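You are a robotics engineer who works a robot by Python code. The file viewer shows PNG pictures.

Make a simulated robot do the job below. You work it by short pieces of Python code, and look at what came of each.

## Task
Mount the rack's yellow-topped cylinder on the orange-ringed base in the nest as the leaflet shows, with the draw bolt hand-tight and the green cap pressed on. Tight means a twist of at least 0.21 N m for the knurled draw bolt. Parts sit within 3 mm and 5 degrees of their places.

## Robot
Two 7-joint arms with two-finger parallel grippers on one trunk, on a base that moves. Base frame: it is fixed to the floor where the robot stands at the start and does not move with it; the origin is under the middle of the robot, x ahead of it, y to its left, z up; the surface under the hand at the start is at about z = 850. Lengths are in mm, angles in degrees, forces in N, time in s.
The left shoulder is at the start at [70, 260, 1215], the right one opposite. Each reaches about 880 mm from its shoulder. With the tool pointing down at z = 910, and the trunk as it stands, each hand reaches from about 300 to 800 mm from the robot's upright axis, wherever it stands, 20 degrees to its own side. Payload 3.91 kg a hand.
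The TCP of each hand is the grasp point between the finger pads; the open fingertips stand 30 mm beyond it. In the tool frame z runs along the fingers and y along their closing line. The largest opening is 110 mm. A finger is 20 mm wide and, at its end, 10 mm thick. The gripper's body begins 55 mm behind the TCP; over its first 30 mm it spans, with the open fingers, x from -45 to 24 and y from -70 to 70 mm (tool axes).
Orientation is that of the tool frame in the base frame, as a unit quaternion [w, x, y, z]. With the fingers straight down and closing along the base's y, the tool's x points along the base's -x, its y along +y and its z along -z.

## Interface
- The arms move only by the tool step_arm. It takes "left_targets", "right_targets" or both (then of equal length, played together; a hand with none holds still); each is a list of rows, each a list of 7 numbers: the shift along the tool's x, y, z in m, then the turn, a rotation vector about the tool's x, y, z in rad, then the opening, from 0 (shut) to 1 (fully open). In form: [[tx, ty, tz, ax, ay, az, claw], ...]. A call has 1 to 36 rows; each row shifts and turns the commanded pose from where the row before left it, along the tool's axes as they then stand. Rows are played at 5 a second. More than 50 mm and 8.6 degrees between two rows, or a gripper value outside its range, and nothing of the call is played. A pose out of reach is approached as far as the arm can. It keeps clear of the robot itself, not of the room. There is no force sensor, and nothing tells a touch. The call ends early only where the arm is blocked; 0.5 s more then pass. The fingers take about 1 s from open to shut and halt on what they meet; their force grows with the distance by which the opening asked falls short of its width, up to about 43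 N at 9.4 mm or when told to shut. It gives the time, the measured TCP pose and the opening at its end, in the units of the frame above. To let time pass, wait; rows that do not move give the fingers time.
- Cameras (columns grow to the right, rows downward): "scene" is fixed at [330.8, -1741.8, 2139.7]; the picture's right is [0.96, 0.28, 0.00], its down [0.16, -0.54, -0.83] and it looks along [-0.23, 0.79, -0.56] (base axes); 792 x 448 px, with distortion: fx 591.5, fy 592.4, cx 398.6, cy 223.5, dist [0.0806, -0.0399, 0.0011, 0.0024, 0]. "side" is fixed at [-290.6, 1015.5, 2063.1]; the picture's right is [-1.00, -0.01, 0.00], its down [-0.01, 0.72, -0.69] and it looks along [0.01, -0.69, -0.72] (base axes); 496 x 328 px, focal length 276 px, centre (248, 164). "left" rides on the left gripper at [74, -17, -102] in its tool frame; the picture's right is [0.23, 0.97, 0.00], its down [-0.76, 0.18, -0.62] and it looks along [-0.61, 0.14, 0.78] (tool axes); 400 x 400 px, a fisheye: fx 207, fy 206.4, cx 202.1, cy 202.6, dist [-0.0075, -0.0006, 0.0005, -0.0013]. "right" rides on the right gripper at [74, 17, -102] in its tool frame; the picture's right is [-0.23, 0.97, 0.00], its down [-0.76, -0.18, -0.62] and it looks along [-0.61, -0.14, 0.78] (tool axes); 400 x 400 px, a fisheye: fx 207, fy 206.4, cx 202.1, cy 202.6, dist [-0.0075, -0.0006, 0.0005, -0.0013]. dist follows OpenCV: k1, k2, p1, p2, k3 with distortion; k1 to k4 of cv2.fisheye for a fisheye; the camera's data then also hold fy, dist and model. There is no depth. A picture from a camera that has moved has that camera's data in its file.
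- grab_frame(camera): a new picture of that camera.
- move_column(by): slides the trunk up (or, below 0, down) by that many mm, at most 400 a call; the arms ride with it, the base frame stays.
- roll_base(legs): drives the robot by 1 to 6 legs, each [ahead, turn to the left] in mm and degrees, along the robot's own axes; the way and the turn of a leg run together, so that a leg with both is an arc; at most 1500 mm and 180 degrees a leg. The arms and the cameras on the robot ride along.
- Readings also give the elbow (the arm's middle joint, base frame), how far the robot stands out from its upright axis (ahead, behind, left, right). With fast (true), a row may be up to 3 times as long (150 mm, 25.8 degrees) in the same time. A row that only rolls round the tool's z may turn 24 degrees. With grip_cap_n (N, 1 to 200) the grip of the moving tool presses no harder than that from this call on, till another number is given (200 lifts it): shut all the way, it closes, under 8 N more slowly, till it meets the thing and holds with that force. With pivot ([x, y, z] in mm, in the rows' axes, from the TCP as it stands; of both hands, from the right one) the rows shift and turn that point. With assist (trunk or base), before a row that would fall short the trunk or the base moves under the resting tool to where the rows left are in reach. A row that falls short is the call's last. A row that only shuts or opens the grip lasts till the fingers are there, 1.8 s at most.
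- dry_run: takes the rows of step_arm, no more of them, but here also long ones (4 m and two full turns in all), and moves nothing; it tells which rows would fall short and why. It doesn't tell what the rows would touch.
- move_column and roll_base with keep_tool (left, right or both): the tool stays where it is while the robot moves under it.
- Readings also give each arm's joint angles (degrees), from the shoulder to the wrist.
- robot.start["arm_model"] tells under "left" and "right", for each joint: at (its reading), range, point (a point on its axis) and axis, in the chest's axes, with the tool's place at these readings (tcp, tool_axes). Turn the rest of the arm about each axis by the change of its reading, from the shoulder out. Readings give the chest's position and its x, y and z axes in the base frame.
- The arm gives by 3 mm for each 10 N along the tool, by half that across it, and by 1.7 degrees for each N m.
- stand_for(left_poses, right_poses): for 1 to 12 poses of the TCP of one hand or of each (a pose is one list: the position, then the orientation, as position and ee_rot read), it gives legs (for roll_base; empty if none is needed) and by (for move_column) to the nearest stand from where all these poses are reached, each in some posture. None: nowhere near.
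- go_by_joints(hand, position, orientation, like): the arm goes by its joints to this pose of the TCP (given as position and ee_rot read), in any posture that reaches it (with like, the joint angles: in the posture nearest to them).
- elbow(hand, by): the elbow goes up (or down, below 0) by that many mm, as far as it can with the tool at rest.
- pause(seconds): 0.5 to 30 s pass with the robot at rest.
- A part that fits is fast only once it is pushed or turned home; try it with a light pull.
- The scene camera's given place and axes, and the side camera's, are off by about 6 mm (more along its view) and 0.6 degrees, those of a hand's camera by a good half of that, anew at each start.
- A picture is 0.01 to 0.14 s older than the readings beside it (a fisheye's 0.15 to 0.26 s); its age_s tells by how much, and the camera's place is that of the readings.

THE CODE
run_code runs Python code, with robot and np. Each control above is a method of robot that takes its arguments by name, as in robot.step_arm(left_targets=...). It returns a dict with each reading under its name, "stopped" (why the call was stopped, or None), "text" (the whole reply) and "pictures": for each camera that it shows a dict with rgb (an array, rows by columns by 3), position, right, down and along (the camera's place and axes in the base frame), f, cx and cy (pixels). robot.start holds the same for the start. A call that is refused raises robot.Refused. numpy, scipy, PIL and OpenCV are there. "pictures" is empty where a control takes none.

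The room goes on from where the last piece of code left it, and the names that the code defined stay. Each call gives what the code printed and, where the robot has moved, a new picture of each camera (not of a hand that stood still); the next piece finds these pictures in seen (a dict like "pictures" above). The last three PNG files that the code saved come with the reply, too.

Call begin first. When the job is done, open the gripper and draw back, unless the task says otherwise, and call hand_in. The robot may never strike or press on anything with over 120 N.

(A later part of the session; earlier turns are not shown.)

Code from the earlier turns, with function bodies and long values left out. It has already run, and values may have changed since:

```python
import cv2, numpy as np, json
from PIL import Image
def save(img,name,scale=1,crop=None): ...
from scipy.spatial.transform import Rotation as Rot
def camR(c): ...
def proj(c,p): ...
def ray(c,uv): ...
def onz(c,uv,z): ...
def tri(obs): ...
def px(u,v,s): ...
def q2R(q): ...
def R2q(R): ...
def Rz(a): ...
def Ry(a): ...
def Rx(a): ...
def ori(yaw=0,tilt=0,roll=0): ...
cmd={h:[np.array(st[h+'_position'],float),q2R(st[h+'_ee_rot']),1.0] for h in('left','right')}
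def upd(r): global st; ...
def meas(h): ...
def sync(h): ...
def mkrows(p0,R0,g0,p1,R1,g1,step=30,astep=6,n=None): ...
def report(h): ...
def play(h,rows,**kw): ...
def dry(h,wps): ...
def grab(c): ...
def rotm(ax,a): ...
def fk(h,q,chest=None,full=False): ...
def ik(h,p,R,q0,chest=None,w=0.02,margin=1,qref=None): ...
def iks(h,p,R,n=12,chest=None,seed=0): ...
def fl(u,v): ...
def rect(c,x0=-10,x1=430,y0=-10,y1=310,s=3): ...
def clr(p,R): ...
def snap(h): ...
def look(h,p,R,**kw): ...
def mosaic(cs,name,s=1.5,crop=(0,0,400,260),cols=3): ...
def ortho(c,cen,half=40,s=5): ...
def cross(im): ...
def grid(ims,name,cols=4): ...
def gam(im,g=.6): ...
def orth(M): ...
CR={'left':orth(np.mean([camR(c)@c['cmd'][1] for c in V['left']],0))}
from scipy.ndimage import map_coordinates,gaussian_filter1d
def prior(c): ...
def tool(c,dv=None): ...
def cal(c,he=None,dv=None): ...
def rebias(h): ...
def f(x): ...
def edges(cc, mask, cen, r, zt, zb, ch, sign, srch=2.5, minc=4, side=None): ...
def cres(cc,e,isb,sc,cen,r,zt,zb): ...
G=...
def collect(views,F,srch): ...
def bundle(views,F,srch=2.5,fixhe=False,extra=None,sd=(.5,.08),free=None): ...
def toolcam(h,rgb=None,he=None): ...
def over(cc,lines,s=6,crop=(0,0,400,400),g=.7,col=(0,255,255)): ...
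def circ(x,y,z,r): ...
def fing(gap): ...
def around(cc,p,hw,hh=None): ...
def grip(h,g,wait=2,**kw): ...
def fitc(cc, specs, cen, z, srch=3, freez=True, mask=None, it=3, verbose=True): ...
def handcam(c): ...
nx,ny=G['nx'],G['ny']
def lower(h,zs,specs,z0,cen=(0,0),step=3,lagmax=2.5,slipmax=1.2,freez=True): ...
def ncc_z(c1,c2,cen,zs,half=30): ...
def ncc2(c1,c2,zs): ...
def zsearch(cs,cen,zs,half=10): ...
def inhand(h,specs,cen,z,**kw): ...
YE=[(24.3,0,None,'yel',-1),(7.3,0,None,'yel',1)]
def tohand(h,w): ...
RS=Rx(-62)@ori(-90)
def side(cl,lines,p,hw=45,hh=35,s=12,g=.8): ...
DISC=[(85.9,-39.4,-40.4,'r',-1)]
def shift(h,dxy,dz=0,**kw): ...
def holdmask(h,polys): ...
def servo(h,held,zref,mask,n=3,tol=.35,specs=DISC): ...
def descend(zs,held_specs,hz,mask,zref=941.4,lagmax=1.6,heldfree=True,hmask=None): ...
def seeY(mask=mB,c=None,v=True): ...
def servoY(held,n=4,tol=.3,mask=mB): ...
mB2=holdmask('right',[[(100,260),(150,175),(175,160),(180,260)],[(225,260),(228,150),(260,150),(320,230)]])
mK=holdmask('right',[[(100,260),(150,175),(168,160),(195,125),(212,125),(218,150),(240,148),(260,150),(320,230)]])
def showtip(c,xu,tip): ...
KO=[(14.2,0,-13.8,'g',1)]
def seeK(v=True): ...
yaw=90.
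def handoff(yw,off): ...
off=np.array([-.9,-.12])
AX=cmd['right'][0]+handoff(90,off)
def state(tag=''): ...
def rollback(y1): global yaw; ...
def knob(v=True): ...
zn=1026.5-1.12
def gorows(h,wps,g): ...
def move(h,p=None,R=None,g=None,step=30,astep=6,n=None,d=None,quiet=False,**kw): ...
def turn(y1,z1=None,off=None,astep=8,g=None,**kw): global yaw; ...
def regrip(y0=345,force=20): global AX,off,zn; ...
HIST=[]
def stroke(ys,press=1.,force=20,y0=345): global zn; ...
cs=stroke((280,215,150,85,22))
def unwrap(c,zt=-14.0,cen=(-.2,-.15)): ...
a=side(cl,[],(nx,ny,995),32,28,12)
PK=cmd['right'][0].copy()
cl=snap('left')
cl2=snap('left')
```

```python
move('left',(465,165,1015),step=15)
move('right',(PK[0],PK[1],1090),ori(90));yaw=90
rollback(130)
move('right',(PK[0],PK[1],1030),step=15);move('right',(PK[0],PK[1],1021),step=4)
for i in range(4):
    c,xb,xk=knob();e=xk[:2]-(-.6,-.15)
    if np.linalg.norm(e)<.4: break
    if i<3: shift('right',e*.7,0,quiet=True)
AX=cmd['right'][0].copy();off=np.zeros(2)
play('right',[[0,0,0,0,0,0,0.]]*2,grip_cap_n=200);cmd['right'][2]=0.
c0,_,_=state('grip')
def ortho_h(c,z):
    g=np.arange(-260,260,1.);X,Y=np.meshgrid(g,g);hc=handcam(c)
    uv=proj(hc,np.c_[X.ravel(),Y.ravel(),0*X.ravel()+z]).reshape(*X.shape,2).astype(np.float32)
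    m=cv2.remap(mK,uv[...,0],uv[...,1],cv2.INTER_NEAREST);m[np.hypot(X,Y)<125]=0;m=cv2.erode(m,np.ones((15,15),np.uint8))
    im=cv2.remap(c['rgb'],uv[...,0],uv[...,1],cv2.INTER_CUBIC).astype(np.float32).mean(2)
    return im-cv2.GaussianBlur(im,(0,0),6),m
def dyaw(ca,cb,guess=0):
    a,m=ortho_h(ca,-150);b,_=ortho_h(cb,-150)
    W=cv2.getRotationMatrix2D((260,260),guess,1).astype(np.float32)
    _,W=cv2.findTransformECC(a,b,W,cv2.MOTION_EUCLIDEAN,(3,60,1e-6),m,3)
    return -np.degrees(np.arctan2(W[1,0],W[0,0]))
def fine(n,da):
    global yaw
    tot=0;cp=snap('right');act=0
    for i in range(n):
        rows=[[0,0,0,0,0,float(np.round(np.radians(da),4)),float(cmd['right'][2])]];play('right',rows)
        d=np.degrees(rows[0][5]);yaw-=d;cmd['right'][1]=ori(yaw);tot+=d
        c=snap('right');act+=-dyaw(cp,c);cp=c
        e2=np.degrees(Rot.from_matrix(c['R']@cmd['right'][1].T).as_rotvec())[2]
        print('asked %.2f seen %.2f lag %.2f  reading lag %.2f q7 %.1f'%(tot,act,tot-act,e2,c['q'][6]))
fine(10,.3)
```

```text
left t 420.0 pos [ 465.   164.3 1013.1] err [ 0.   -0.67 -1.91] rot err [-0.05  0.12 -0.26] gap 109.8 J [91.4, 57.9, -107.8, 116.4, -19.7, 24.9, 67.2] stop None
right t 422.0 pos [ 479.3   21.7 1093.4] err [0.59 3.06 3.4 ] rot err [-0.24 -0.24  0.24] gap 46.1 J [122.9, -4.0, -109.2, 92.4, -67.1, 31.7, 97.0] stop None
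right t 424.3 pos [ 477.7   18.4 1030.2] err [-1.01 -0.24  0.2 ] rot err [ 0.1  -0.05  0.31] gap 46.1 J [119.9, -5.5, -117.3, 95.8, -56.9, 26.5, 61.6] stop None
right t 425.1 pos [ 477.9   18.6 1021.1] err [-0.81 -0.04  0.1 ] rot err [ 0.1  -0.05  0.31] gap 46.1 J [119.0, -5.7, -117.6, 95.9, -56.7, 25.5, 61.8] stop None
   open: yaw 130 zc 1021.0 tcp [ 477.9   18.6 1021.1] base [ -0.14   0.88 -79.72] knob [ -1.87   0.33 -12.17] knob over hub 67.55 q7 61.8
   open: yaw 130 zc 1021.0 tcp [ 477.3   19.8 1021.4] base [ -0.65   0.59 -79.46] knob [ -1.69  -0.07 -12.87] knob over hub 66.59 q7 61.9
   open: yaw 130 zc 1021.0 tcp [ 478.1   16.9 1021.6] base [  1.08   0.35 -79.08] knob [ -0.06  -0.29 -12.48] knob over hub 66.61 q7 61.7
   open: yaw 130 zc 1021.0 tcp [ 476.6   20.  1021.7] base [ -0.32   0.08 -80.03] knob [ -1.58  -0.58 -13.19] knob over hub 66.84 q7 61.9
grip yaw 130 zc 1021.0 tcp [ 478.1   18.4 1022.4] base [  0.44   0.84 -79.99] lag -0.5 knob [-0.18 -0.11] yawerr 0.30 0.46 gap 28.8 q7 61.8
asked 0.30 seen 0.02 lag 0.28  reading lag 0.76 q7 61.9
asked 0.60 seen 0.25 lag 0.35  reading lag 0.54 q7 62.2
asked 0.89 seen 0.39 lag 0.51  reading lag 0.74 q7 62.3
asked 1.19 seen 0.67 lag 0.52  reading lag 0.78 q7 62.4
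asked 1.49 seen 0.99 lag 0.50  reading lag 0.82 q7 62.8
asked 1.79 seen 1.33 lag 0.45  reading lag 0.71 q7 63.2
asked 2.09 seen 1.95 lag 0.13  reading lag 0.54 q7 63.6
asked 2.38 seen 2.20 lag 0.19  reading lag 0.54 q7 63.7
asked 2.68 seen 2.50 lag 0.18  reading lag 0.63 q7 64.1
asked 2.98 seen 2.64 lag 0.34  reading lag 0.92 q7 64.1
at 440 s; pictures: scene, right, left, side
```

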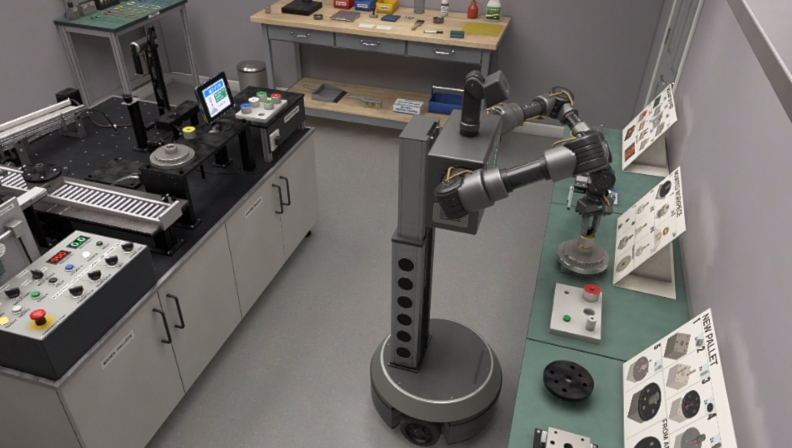

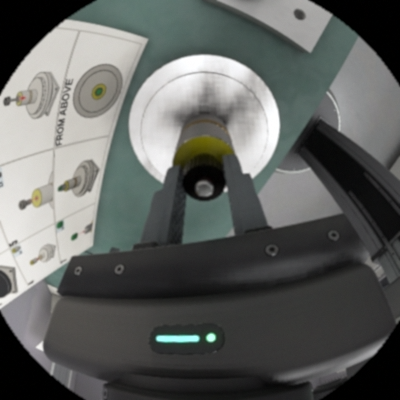

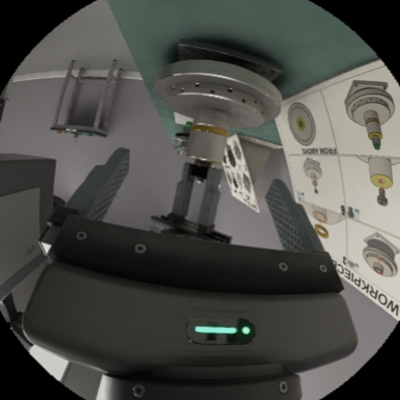

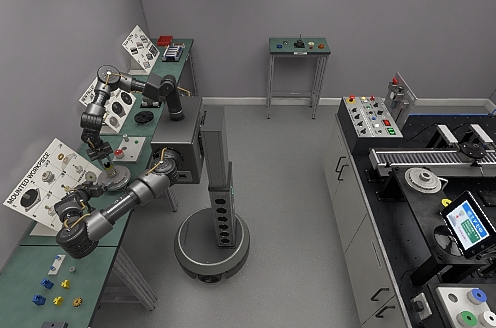

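```python
def rlag(): 
    return np.degrees(Rot.from_matrix(meas('right')[1]@cmd['right'][1].T).as_rotvec())[2]
cla=snap('left');CS=[snap('right')]
def coarse(n,da,rows=1):
    global yaw
    for i in range(n):
        a=float(np.round(np.radians(da/rows),4));play('right',[[0,0,0,0,0,a,float(cmd['right'][2])]]*rows)
        yaw-=np.degrees(a)*rows;cmd['right'][1]=ori(yaw);l1=rlag()
        c=snap('right');CS.append(c);Rt=orth(camR(c)).T@CR['right']
        print('yaw %.1f lag now %.2f after pause %.2f cam %.2f'%(yaw,l1,rlag(),np.degrees(Rot.from_matrix(Rt@cmd['right'][1].T).as_rotvec())[2]),'gap',c['gap'],c['tcp'])
coarse(10,4)
clb=snap('left')
ims=[unwrap(c,-13.2,(-.6,-.15))[15:60].astype(float).mean(2) for c in CS]
ims=[np.clip(128+14*(i-gaussian_filter1d(i,25,axis=1)),0,255) for i in ims]
Image.fromarray(np.vstack(ims).astype(np.uint8)).resize((1200,990)).save('a.png')
Image.fromarray(np.vstack([side(k,[],(nx,ny,950),70,55,5) for k in(cla,clb)])).save('b.png')
```

```text
yaw 123.0 lag now 1.44 after pause 0.93 cam 0.97 gap 28.8 [ 477.8   18.8 1022.3]
yaw 119.0 lag now 0.72 after pause 0.72 cam 0.62 gap 28.8 [ 477.8   18.9 1022.2]
yaw 115.0 lag now 1.22 after pause 0.81 cam 0.80 gap 28.8 [ 477.5   19.4 1021.3]
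yaw 111.0 lag now 1.56 after pause 1.15 cam 0.99 gap 28.8 [ 477.5   19.5 1021.3]
yaw 107.0 lag now 1.37 after pause 0.79 cam 0.74 gap 28.8 [ 477.5   19.6 1021.3]
yaw 103.0 lag now 1.36 after pause 0.62 cam 0.67 gap 28.8 [ 477.6   19.5 1021.3]
yaw 99.0 lag now 1.04 after pause 0.63 cam 0.66 gap 28.8 [ 477.6   19.3 1021.3]
yaw 95.0 lag now 1.62 after pause 1.14 cam 0.82 gap 28.8 [ 477.6   19.3 1021.3]
yaw 91.0 lag now 1.24 after pause 0.76 cam 0.66 gap 28.8 [ 477.7   19.2 1021.2]
yaw 87.0 lag now 1.19 after pause 0.54 cam 0.58 gap 28.8 [ 477.7   19.1 1021.2]
at 453 s; pictures: scene, right, side, a.png, b.png
```

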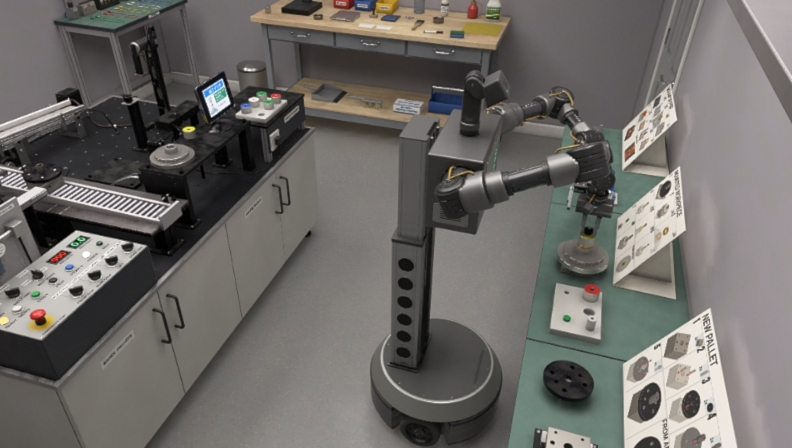

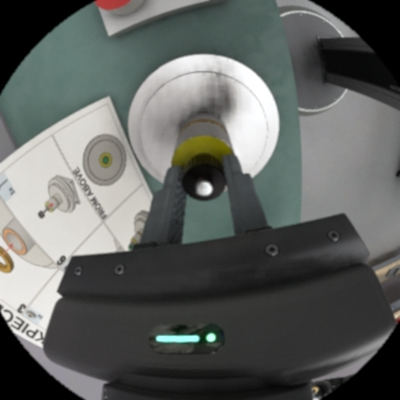

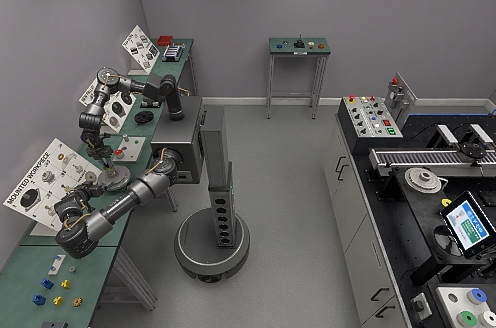

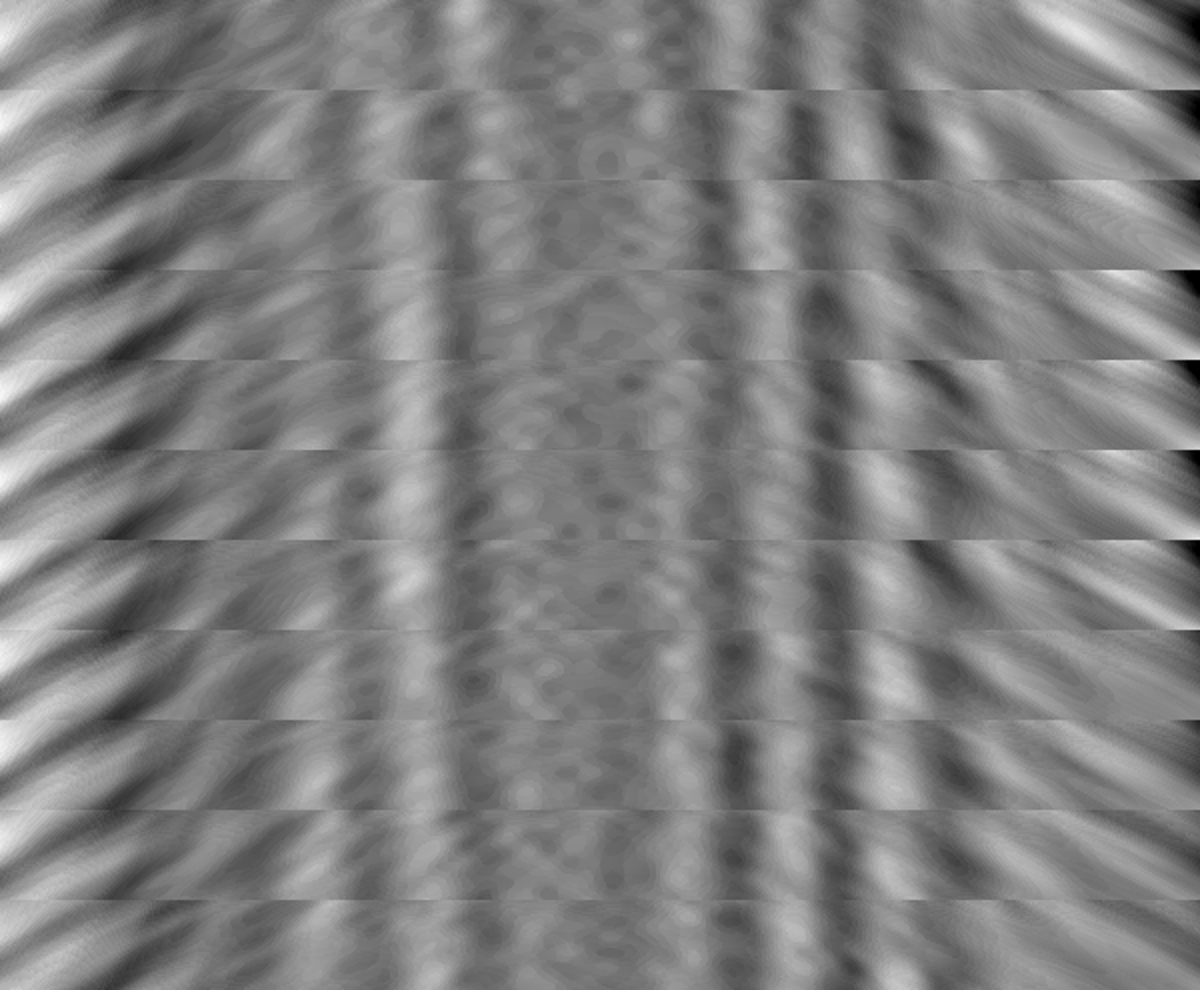

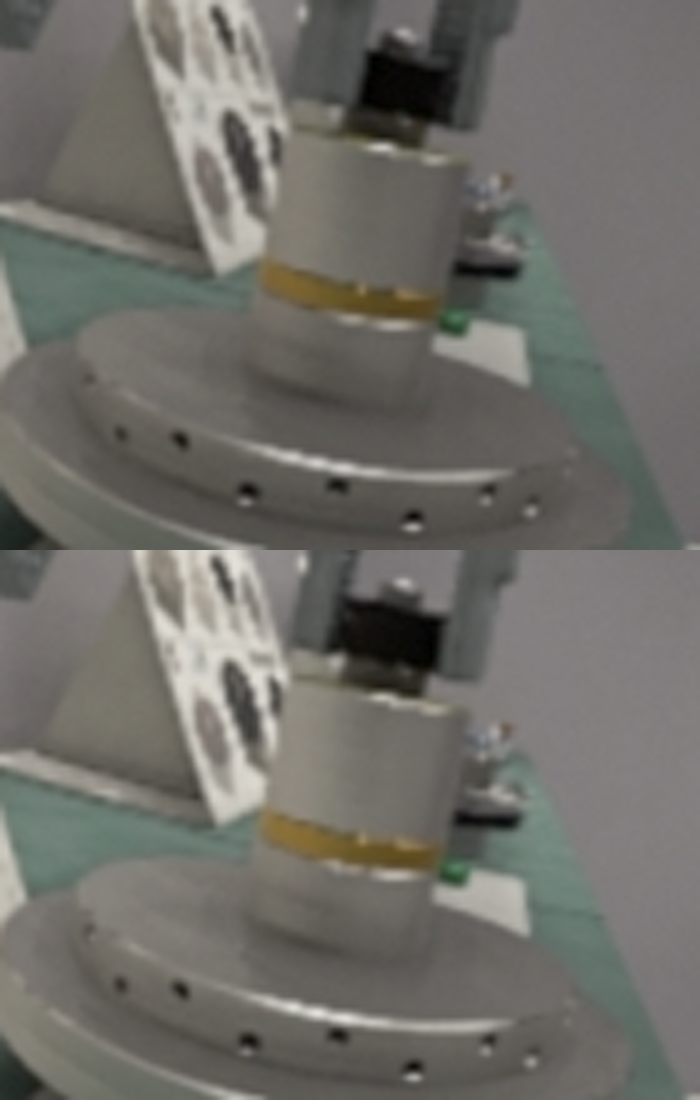

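```python
CS=CS[-1:]
coarse(14,4)
def knurl(CS,name='a.png'):
    ims=[unwrap(c,-13.2,(-.6,-.15))[15:60].astype(float).mean(2) for c in CS]
    ims=[i-gaussian_filter1d(i,25,axis=1) for i in ims]
    a=np.arange(600)*.25;w=np.exp(-((a-75)/32)**4)
    ph=np.unwrap([np.angle((i.mean(0)*w*np.exp(-2j*np.pi*a/12)).sum()) for i in ims])
    print('slip deg',-(ph-ph[0])/2/np.pi*12)
    Image.fromarray(np.clip(128+14*np.vstack(ims),0,255).astype(np.uint8)).resize((1000,60*len(CS))).save(name)
knurl(CS)
```

```text
yaw 83.0 lag now 1.70 after pause 1.13 cam 1.03 gap 28.8 [ 477.7   19.1 1021.2]
yaw 79.0 lag now 1.48 after pause 0.99 cam 0.97 gap 28.8 [ 477.7   19.2 1021.2]
yaw 75.0 lag now 1.07 after pause 0.91 cam 0.86 gap 28.8 [ 478.5   17.4 1022. ]
yaw 71.0 lag now 0.99 after pause 0.74 cam 0.64 gap 28.8 [ 478.6   17.8 1022. ]
yaw 67.0 lag now 1.05 after pause 0.79 cam 0.76 gap 28.8 [ 478.5   17.9 1022. ]
yaw 63.0 lag now 1.29 after pause 0.82 cam 0.74 gap 28.8 [ 477.4   19.3 1021.2]
yaw 59.0 lag now 1.48 after pause 1.07 cam 0.90 gap 28.8 [ 478.5   18.9 1022.5]
yaw 55.0 lag now 1.17 after pause 0.92 cam 0.89 gap 28.8 [ 478.7   19.4 1022.5]
yaw 51.0 lag now 0.92 after pause 0.66 cam 0.66 gap 28.8 [ 478.3   18.7 1022.5]
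yaw 47.0 lag now 1.12 after pause 0.87 cam 0.84 gap 28.8 [ 478.4   19.  1022.5]
yaw 43.0 lag now 0.76 after pause 0.65 cam 0.49 gap 28.8 [ 478.5   19.2 1022.5]
yaw 39.0 lag now 1.35 after pause 0.95 cam 0.91 gap 28.8 [ 478.5   19.2 1022.5]
yaw 35.0 lag now 1.07 after pause 0.85 cam 0.80 gap 28.8 [ 479.1   20.9 1020.8]
yaw 31.0 lag now 1.23 after pause 0.87 cam 0.88 gap 28.8 [ 478.6   20.5 1020.8]
slip deg [-0.    0.33  0.54  3.33  6.9   9.9  14.   14.53 18.53 20.47 24.06 27.96 30.44 33.67 35.6 ]
at 468 s; pictures: scene, right, side, a.png
```

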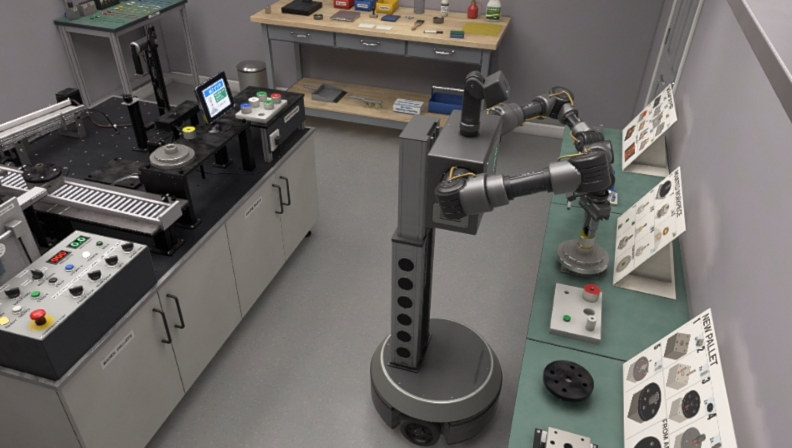

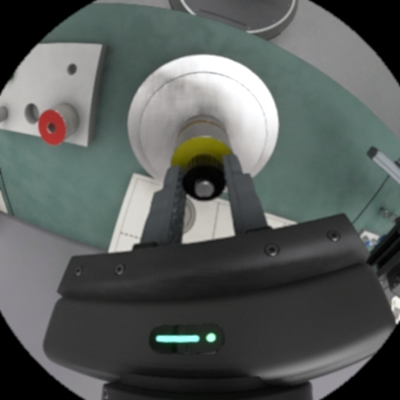

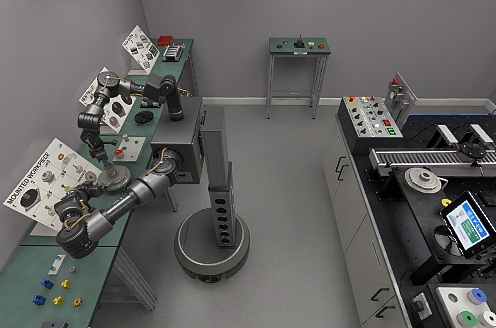

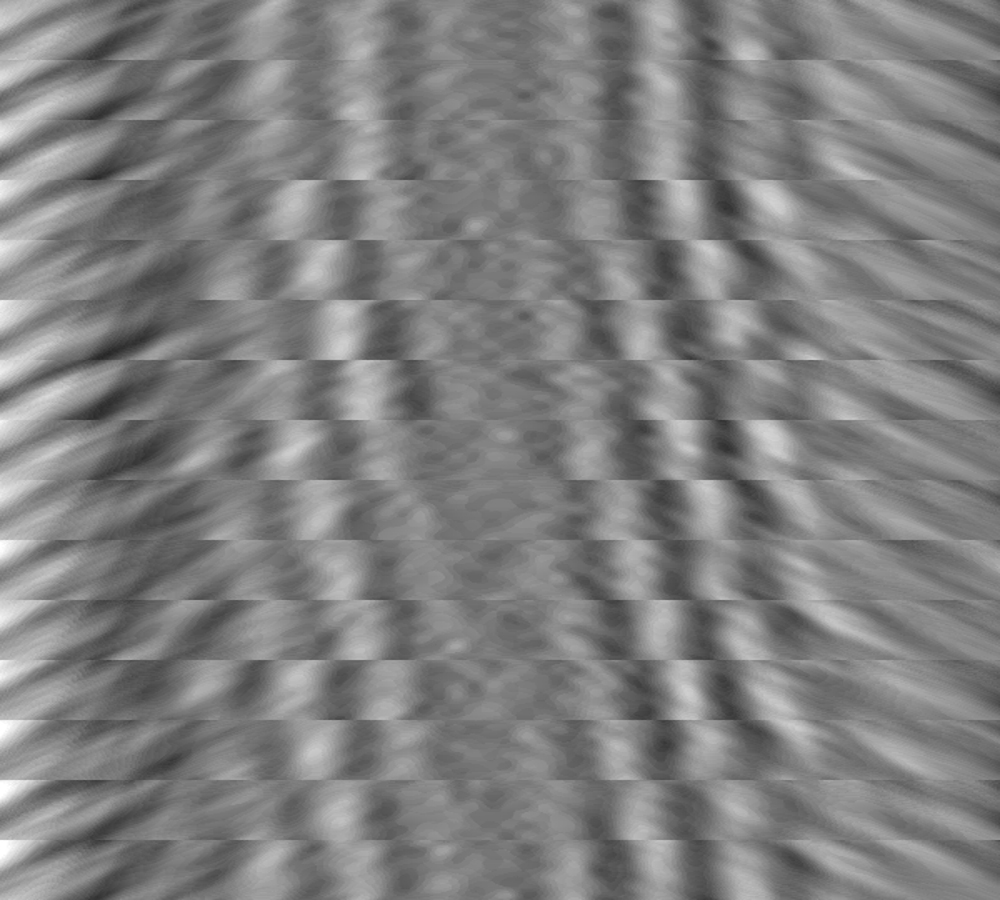

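```python
print('loaded',rlag())
play('right',[[0,0,0,0,0,0,46/110]]*2);cmd['right'][2]=46/110
c=snap('right');print('open',rlag())
rollback(yaw+40);CS=[snap('right')];print('free steps')
coarse(7,4);knurl(CS,'b.png')
rollback(150)
for i in range(4):
    c,xb,xk=knob();e=xk[:2]-(-.6,-.15)
    if np.linalg.norm(e)<.7: break
    if i<3: shift('right',e*.6,0,quiet=True)
play('right',[[0,0,0,0,0,0,0.]]*2,grip_cap_n=200);cmd['right'][2]=0.
CS=[snap('right')];print('gripped',rlag())
coarse(14,4);knurl(CS)
```

```text
loaded 0.8677929757493472
open 0.28548297051235283
free steps
yaw 67.0 lag now 0.63 after pause 0.63 cam 0.55 gap 46.0 [ 478.8   18.7 1021.7]
yaw 63.0 lag now 0.46 after pause 0.46 cam 0.52 gap 46.0 [ 478.4   18.6 1021.2]
yaw 59.0 lag now 0.55 after pause 0.55 cam 0.38 gap 46.0 [ 478.5   17.8 1020.4]
yaw 55.0 lag now 0.14 after pause 0.14 cam 0.29 gap 46.0 [ 477.    18.4 1022. ]
yaw 51.0 lag now 0.14 after pause 0.14 cam 0.22 gap 46.0 [ 479.3   18.3 1021.6]
yaw 47.0 lag now 0.60 after pause 0.60 cam 0.61 gap 46.0 [ 477.4   18.9 1022.8]
yaw 43.0 lag now 0.24 after pause 0.24 cam 0.24 gap 46.0 [ 477.2   18.9 1022.3]
slip deg [-0.   -0.47  3.2   7.15 12.76 17.65 20.11 24.89]
   open: yaw 150 zc 1021.0 tcp [ 477.1   18.7 1022.7] base [ -0.19  -0.53 -78.8 ] knob [ -2.38  -0.9  -11.  ] knob over hub 67.80 q7 42.8
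   open: yaw 150 zc 1021.0 tcp [ 478.2   17.2 1021. ] base [  0.73  -0.11 -79.03] knob [ -0.97  -0.58 -11.78] knob over hub 67.26 q7 42.6
gripped 0.45455192946107337
yaw 146.0 lag now 1.37 after pause 0.75 cam 0.76 gap 28.7 [ 478.6   19.  1021.4]
yaw 142.0 lag now 1.38 after pause 0.91 cam 0.91 gap 28.7 [ 478.8   18.7 1021.4]
yaw 138.0 lag now 1.14 after pause 0.78 cam 0.81 gap 28.7 [ 478.8   18.6 1021.4]
yaw 134.0 lag now 1.07 after pause 0.71 cam 0.58 gap 28.7 [ 478.6   18.7 1021.4]
yaw 130.0 lag now 1.07 after pause 0.61 cam 0.70 gap 28.7 [ 479.6   17.3 1020.7]
yaw 126.0 lag now 1.02 after pause 0.61 cam 0.60 gap 28.7 [ 479.6   17.2 1020.8]
yaw 122.0 lag now 1.18 after pause 1.02 cam 0.94 gap 28.7 [ 479.1   17.7 1020.8]
yaw 118.0 lag now 1.32 after pause 0.91 cam 0.88 gap 28.7 [ 479.3   17.2 1020.8]
yaw 114.0 lag now 1.16 after pause 0.65 cam 0.67 gap 28.7 [ 478.2   18.2 1021.4]
yaw 110.0 lag now 1.34 after pause 1.02 cam 1.06 gap 28.7 [ 478.3   17.9 1021.4]
yaw 106.0 lag now 0.66 after pause 0.57 cam 0.57 gap 28.7 [ 478.    18.6 1021.4]
yaw 102.0 lag now 1.23 after pause 0.81 cam 0.93 gap 28.7 [ 477.9   18.6 1021.4]
yaw 98.0 lag now 1.32 after pause 0.75 cam 0.75 gap 28.7 [ 477.9   18.2 1021.5]
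yaw 94.0 lag now 1.26 after pause 0.77 cam 0.65 gap 28.7 [ 477.9   18.2 1021.5]
slip deg [-0.    2.3   5.06  7.51 11.54 14.2  17.79 20.49 23.21 26.64 28.81 32.8  36.13 38.5  41.64]
at 499 s; pictures: scene, right, side, b.png, a.png
```

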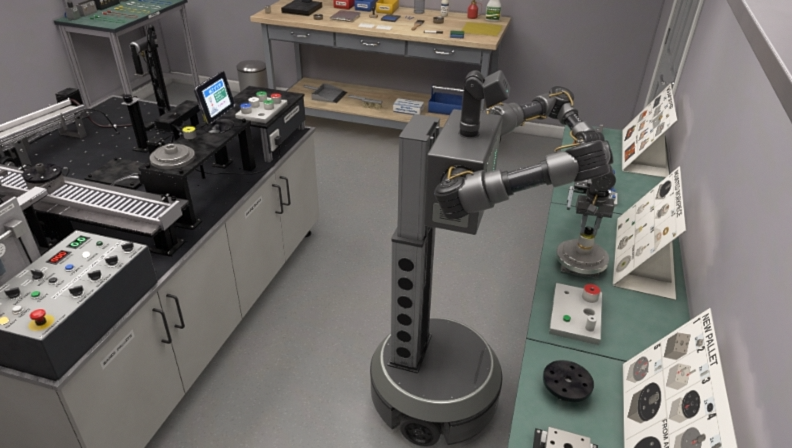

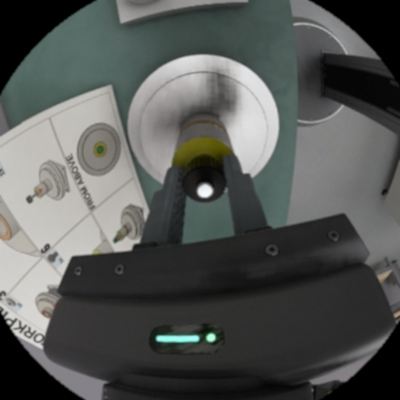

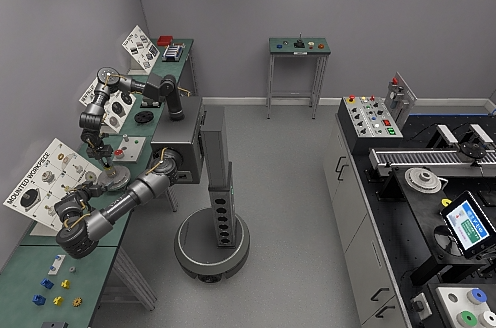

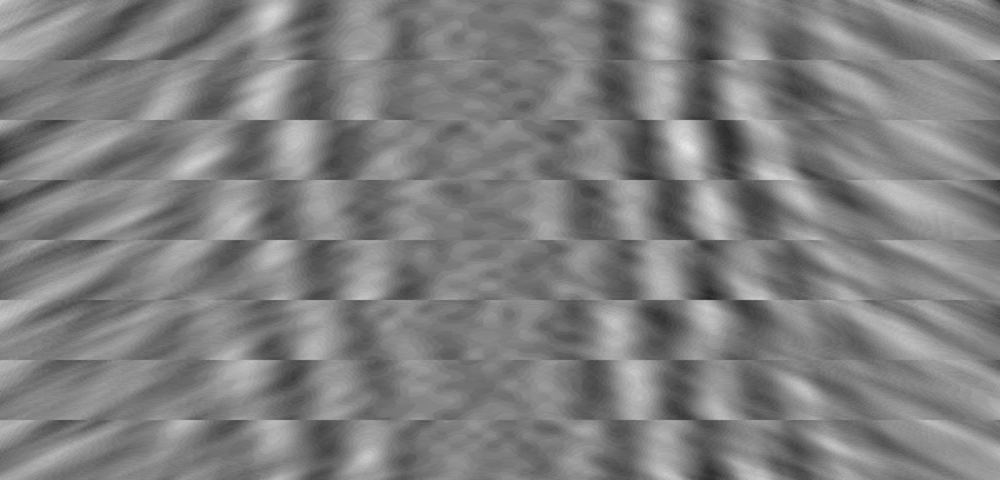

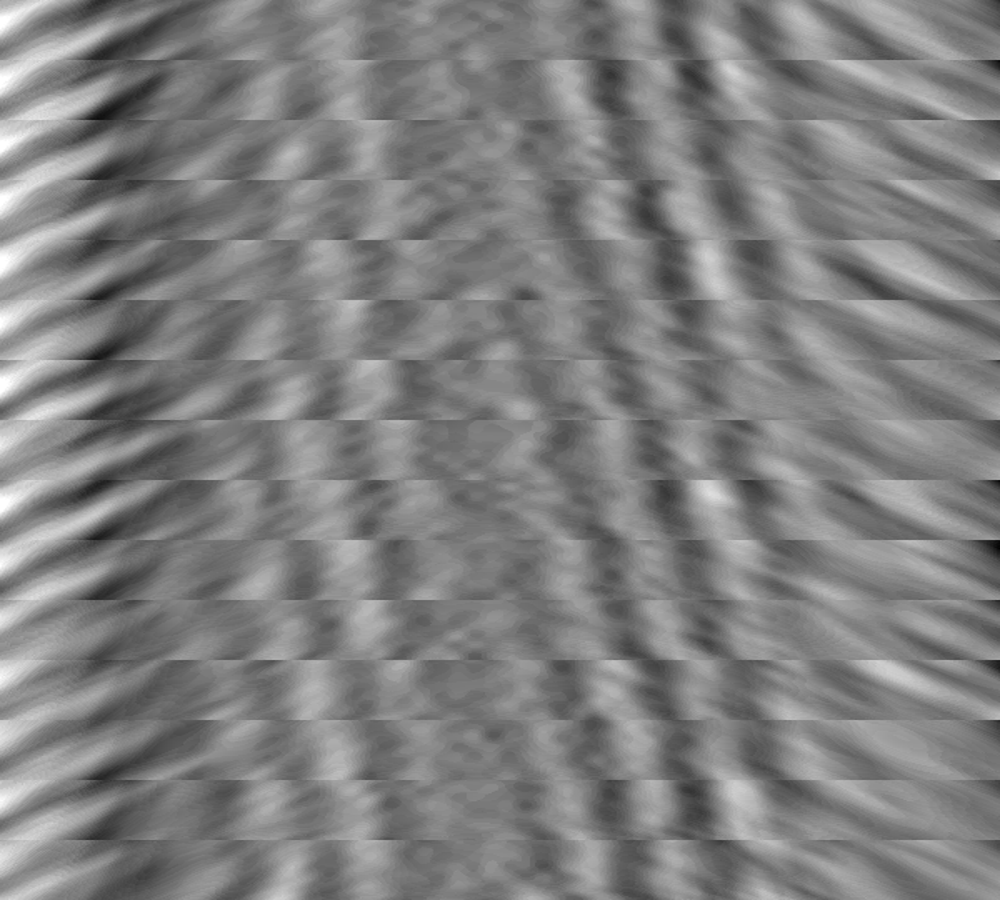

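```python
coarse(1,4)
for s_ in(1,2):
    upd(robot.pause(seconds=s_));print('held',s_,rlag())
play('right',[[0,0,0,0,0,0,46/110]]*2);cmd['right'][2]=46/110
c=snap('right');print('open',rlag())
c,xb,xk=knob();hc=handcam(c)
xy=fitc(hc,YE[:1],xb[:2],xb[2]+42.9,mask=mK,freez=False)
PK=cmd['right'][0].copy();print(PK,yaw)
move('right',d=(0,0,25),step=10)
c=snap('right');hc=handcam(c)
xb=fitc(hc,DISC,(0,0),-105,mask=mB2,srch=4);xy=fitc(hc,YE[:1],xb[:2],xb[2]+42.9,mask=mB2,freez=False);xk=fitc(hc,KO,xb[:2],xb[2]+64.5,freez=False);xs=fitc(hc,[(6,0,None,'lum',-1)],xb[:2],xb[2]+70.7,freez=False)
Image.fromarray(over(hc,[circ(*xy,24.3),circ(*xk,14.2),circ(*xs,6)],8,(160,110,250,200),g=.8)).save('a.png')
```

```text
yaw 90.0 lag now 1.61 after pause 1.12 cam 0.99 gap 28.7 [ 477.8   18.1 1021.6]
held 1 0.7990733728550955
held 2 0.5555601934882469
open 0.5555601934882469
   open: yaw 90.01131884980282 zc 1021.0 tcp [ 478.3   17.4 1021.8] base [  0.05   0.43 -79.62] knob [ -0.87   1.03 -12.39] knob over hub 67.23 q7 98.7
Traceback (most recent call last):
  File "code63", line 8, in <module>
    xy=fitc(hc,YE[:1],xb[:2],xb[2]+42.9,mask=mK,freez=False)
  File "code21", line 12, in fitc
    s=least_squares(f,x,loss='cauchy',f_scale=.3);x=s.x.copy();dr=x[2]-z
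  File "code21", line 11, in f
    return np.concatenate([cres(cc,*e,y[:2],s[0]+(0 if freez else y[2]-z),zz+s[1],None if s[2] is None else zz+s[2]) for s,e in ob if len(e[0])])
           ~~~~~~~~~~~~~~^^^^^^^^^^^^^^^^^^^^^^^^^^^^^^^^^^^^^^^^^^^^^^^^^^^^^^^^^^^^^^^^^^^^^^^^^^^^^^^^^^^^^^^^^^^^^^^^^^^^^^^^^^^^^^^^^^^^^^^^
ValueError: need at least one array to concatenate
at 505 s; pictures: scene, right, side
```

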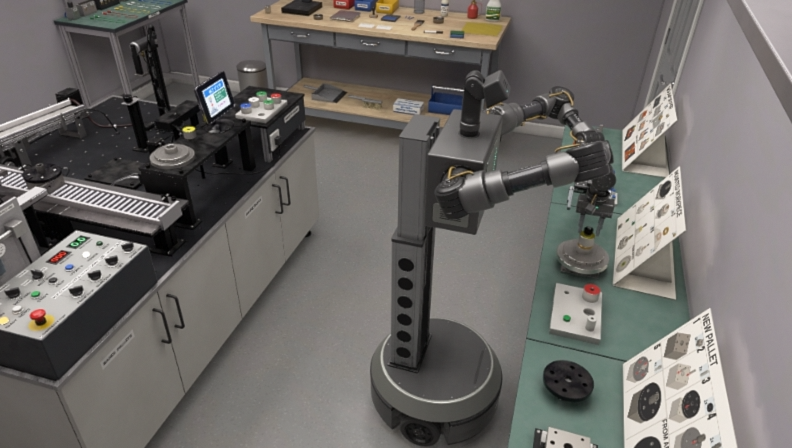

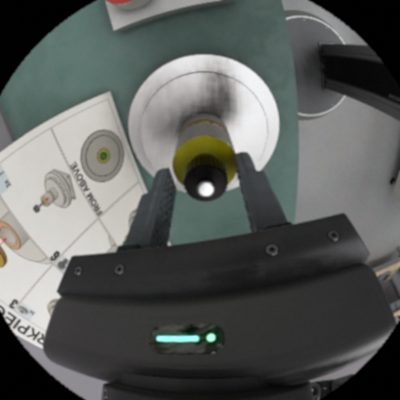

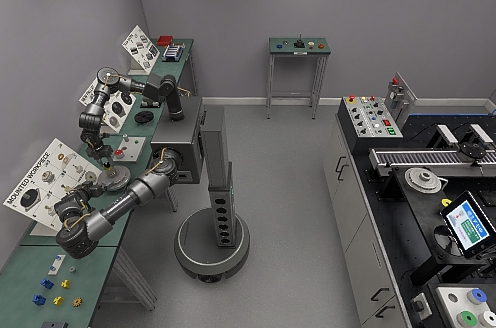

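```python
PK=cmd['right'][0].copy();print(PK,yaw)
move('right',d=(0,0,25),step=10)
c=snap('right');hc=handcam(c);CST=c
mB3=holdmask('right',[[(100,260),(150,175),(175,160),(182,200),(180,260)],[(225,260),(228,150),(260,150),(320,230)]])
xb=fitc(hc,DISC,(0,0),-105,mask=mB3,srch=4);xy=fitc(hc,YE[:1],xb[:2],xb[2]+42.9,mask=mB3,freez=False);xk=fitc(hc,KO,xb[:2],xb[2]+64.5,freez=False);xs=fitc(hc,[(6,0,None,'lum',-1)],xb[:2],xb[2]+70.7,freez=False)
a=over(hc,[circ(*xy,24.3),circ(*xk,14.2),circ(*xs,6)],8,(160,110,250,200),g=.8)
gx,gy=G['gx'],G['gy']
move('right',d=(0,0,20))
move('right',(gx,gy,1050),ori(90))
move('right',(gx,gy,930),step=20)
GC=[(10.9,0,-8.5,'grn',-1)]
c,x=inhand('right',GC,(0,0),883-930,freez=False,srch=4)
shift('right',x[:2],-20,step=7)
c,x=inhand('right',GC,(0,0),883-910,freez=False)
b=over(handcam(c),[circ(*x,10.9),circ(*x[:2],x[2]-8.5,10.9)],8,(160,120,250,210),g=.8)
Image.fromarray(np.hstack([a,b])).save('a.png')
```

```text
[ 480.47   17.25 1021.  ] 90.01131884980282
right t 505.6 pos [ 478.8   18.9 1045.8] err [-1.67  1.65 -0.2 ] rot err [-0.    0.16  0.56] gap 45.7 J [117.9, -3.8, -111.0, 94.3, -64.9, 26.2, 98.2] stop None
fit [  -0.01    0.24 -104.07] n [74] mad 0.12 
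fit [ -0.95   0.64 -61.17] n [60] mad 0.09 dr -0.57
fit [  0.52   0.48 -39.57] n [77] mad 0.14 dr 0.22
fit [  1.21   0.54 -33.37] n [33] mad 0.18 dr -0.74
right t 506.9 pos [ 478.5   18.8 1067.5] err [-1.97  1.55  1.5 ] rot err [-0.    0.16  0.56] gap 45.7 J [119.8, -3.7, -109.9, 93.5, -66.1, 28.5, 97.5] stop None
right t 509.6 pos [ 451.1 -297.7 1049.7] err [ 1.3   0.45 -0.3 ] rot err [0.08 0.24 0.57] gap 45.7 J [125.7, 41.8, -121.8, 122.2, -70.6, 18.8, 75.6] stop None
right t 511.4 pos [ 449.2 -298.2  929.2] err [-0.6  -0.05 -0.8 ] rot err [0.   0.16 0.57] gap 45.7 J [108.8, 41.4, -123.6, 120.2, -65.2, 2.2, 74.5] stop None
fit [  0.15  -0.67 -47.  ] n [52] mad 0.22 dr -0.83
   tool [ 449.59 -298.47  929.7 ] world [ 450.14 -298.3   882.7 ]
right t 512.9 pos [ 451.3 -298.4  911.2] err [ 0.8  -0.35  1.2 ] rot err [0.   0.16 0.57] gap 45.7 J [106.0, 41.1, -124.0, 118.9, -64.0, -0.1, 73.5] stop None
fit [ -1.48   0.19 -27.  ] n [58] mad 0.21 dr -0.63
   tool [ 450.82 -297.72  910.63] world [ 450.56 -299.19  883.63]
at 513 s; pictures: scene, right, side, a.png
```

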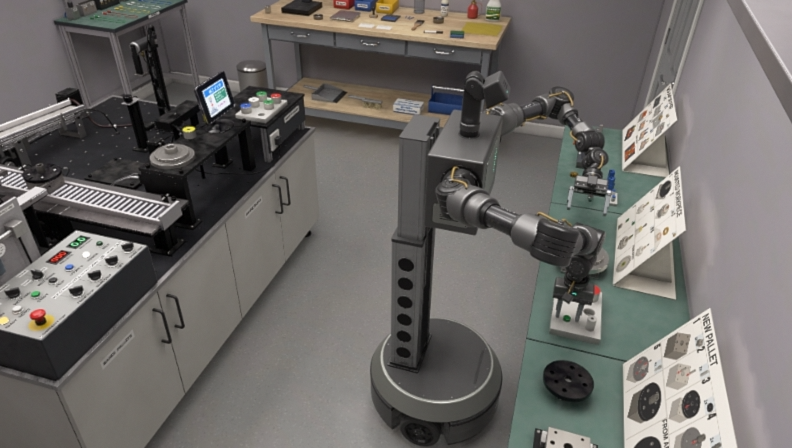

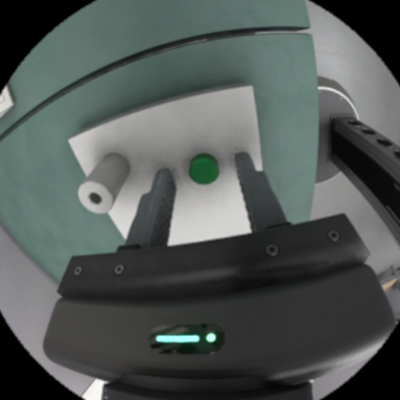

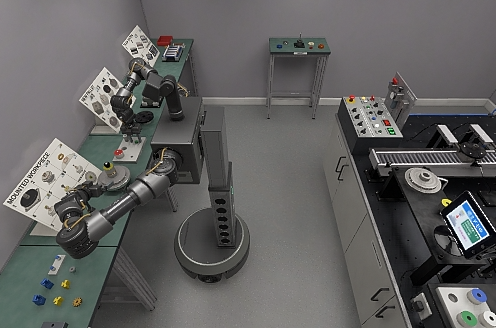

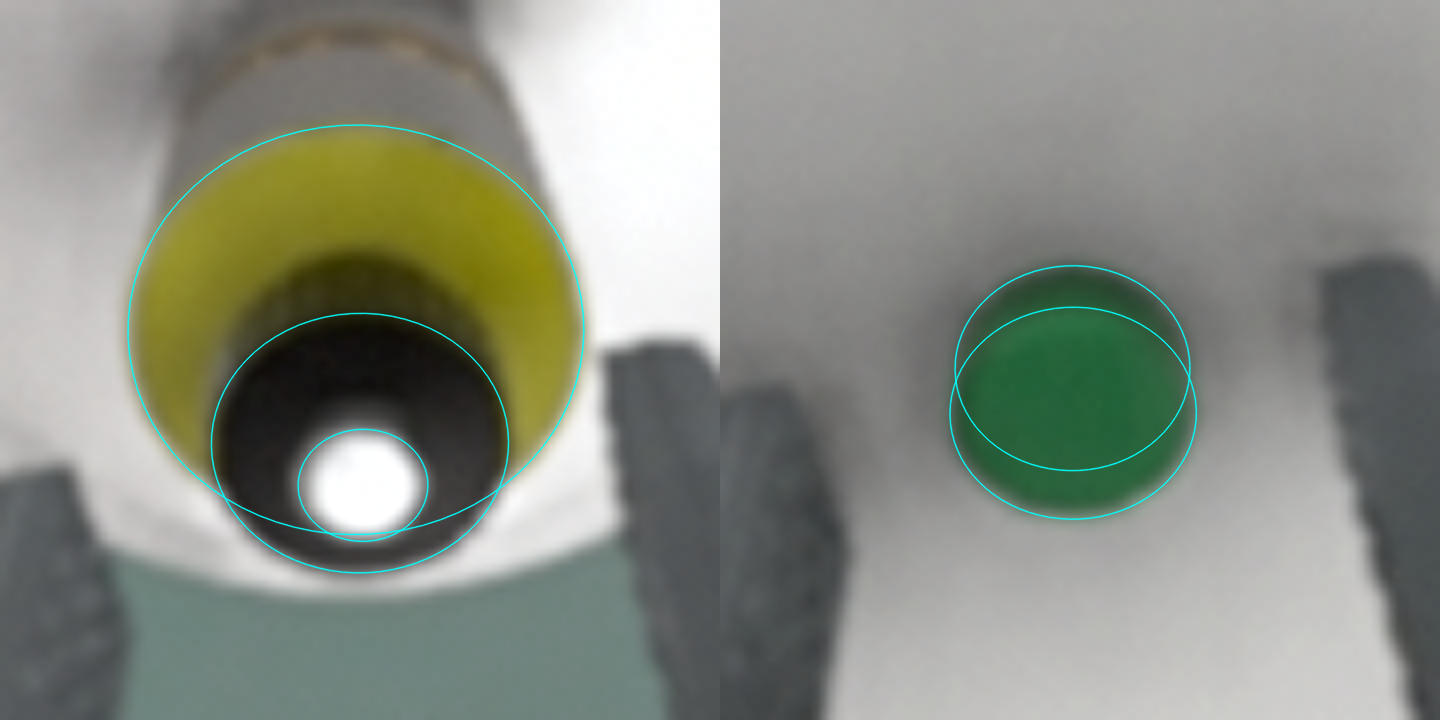

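```python
shift('right',(x[0]*.7,x[1]*.7),-5.2,step=3)
c,x=inhand('right',GC,(0,0),-22,freez=False)
if np.linalg.norm(x[:2])>.7:
    shift('right',x[:2]*.7,0);c,x=inhand('right',GC,(0,0),-22,freez=False)
grip('right',0,grip_cap_n=30)
c,x=inhand('right',GC,(0,0),-22,freez=False)
a=over(handcam(c),[circ(*x,10.9),circ(*x[:2],x[2]-8.5,10.9)],8,(160,120,250,210),g=.8)
move('right',d=(0,0,20),step=5)
c,x=inhand('right',GC,(0,0),-22,freez=False)
move('right',d=(0,0,1075-925),step=25)
move('right',(PK[0],PK[1],1075),step=25)
c,xg=inhand('right',GC,(0,0),-22,freez=False)
b=over(handcam(c),[circ(*xg,10.9),circ(*xg[:2],xg[2]-8.5,10.9)],8,(160,120,250,210),g=.8)
Image.fromarray(np.hstack([a,b])).save('a.png')
cl=snap('left')
Image.fromarray(side(cl,[],(nx,ny,1025),35,38,12)).save('b.png')
```

```text
right t 514.2 pos [ 450.7 -299.3  905.2] err [ 0.3  -0.25  0.4 ] rot err [0.   0.32 0.57] gap 45.7 J [105.3, 41.2, -124.1, 118.4, -63.7, -0.6, 73.0] stop None
fit [ -0.08   0.81 -22.  ] n [59] mad 0.21 dr -0.63
   tool [ 450.7  -299.5   905.17] world [ 449.82 -299.59  883.17]
right t 515.0 pos [ 450.  -298.6  905.2] err [0.2  0.55 0.4 ] rot err [0.   0.16 0.57] gap 45.7 J [105.3, 41.2, -124.1, 118.6, -63.7, -0.7, 73.1] stop None
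fit [  0.33  -0.09 -22.  ] n [58] mad 0.28 dr -0.51
   tool [ 449.91 -298.99  904.8 ] world [ 449.92 -298.66  882.8 ]
right t 517.3 pos [ 449.7 -298.8  905. ] err [-0.1   0.35  0.2 ] rot err [ 0.08 -0.08  0.41] gap 20.6 J [105.2, 41.5, -124.0, 118.9, -63.6, -1.2, 73.4] stop None
fit [  0.36  -0.03 -22.  ] n [58] mad 0.19 dr -0.45
   tool [ 449.76 -299.17  904.94] world [ 449.8  -298.76  882.94]
right t 519.1 pos [ 448.8 -299.1  925.1] err [-1.    0.05  0.3 ] rot err [ 0.08 -0.24  0.41] gap 20.6 J [107.7, 42.0, -123.0, 120.2, -65.3, 1.0, 74.3] stop None
fit [  0.12  -0.1  -22.  ] n [57] mad 0.19 dr -0.55
   tool [ 449.41 -299.51  924.88] world [ 449.55 -299.35  902.88]
right t 521.4 pos [ 450.3 -298.1 1073.9] err [ 0.5   1.05 -0.9 ] rot err [ 0.08 -0.08  0.49] gap 20.6 J [128.7, 41.8, -121.1, 121.9, -71.9, 21.8, 75.5] stop None
right t 524.4 pos [ 479.    16.2 1073.6] err [-1.5  -1.05 -1.4 ] rot err [ 0.16 -0.16  0.32] gap 20.6 J [120.5, -3.1, -109.2, 93.8, -66.9, 28.8, 97.4] stop None
fit [ -0.14  -0.44 -22.  ] n [39] mad 0.23 dr -0.86
   tool [ 480.     16.58 1074.51] world [ 480.45   16.48 1052.51]
at 525 s; pictures: scene, right, side, a.png, b.png
```

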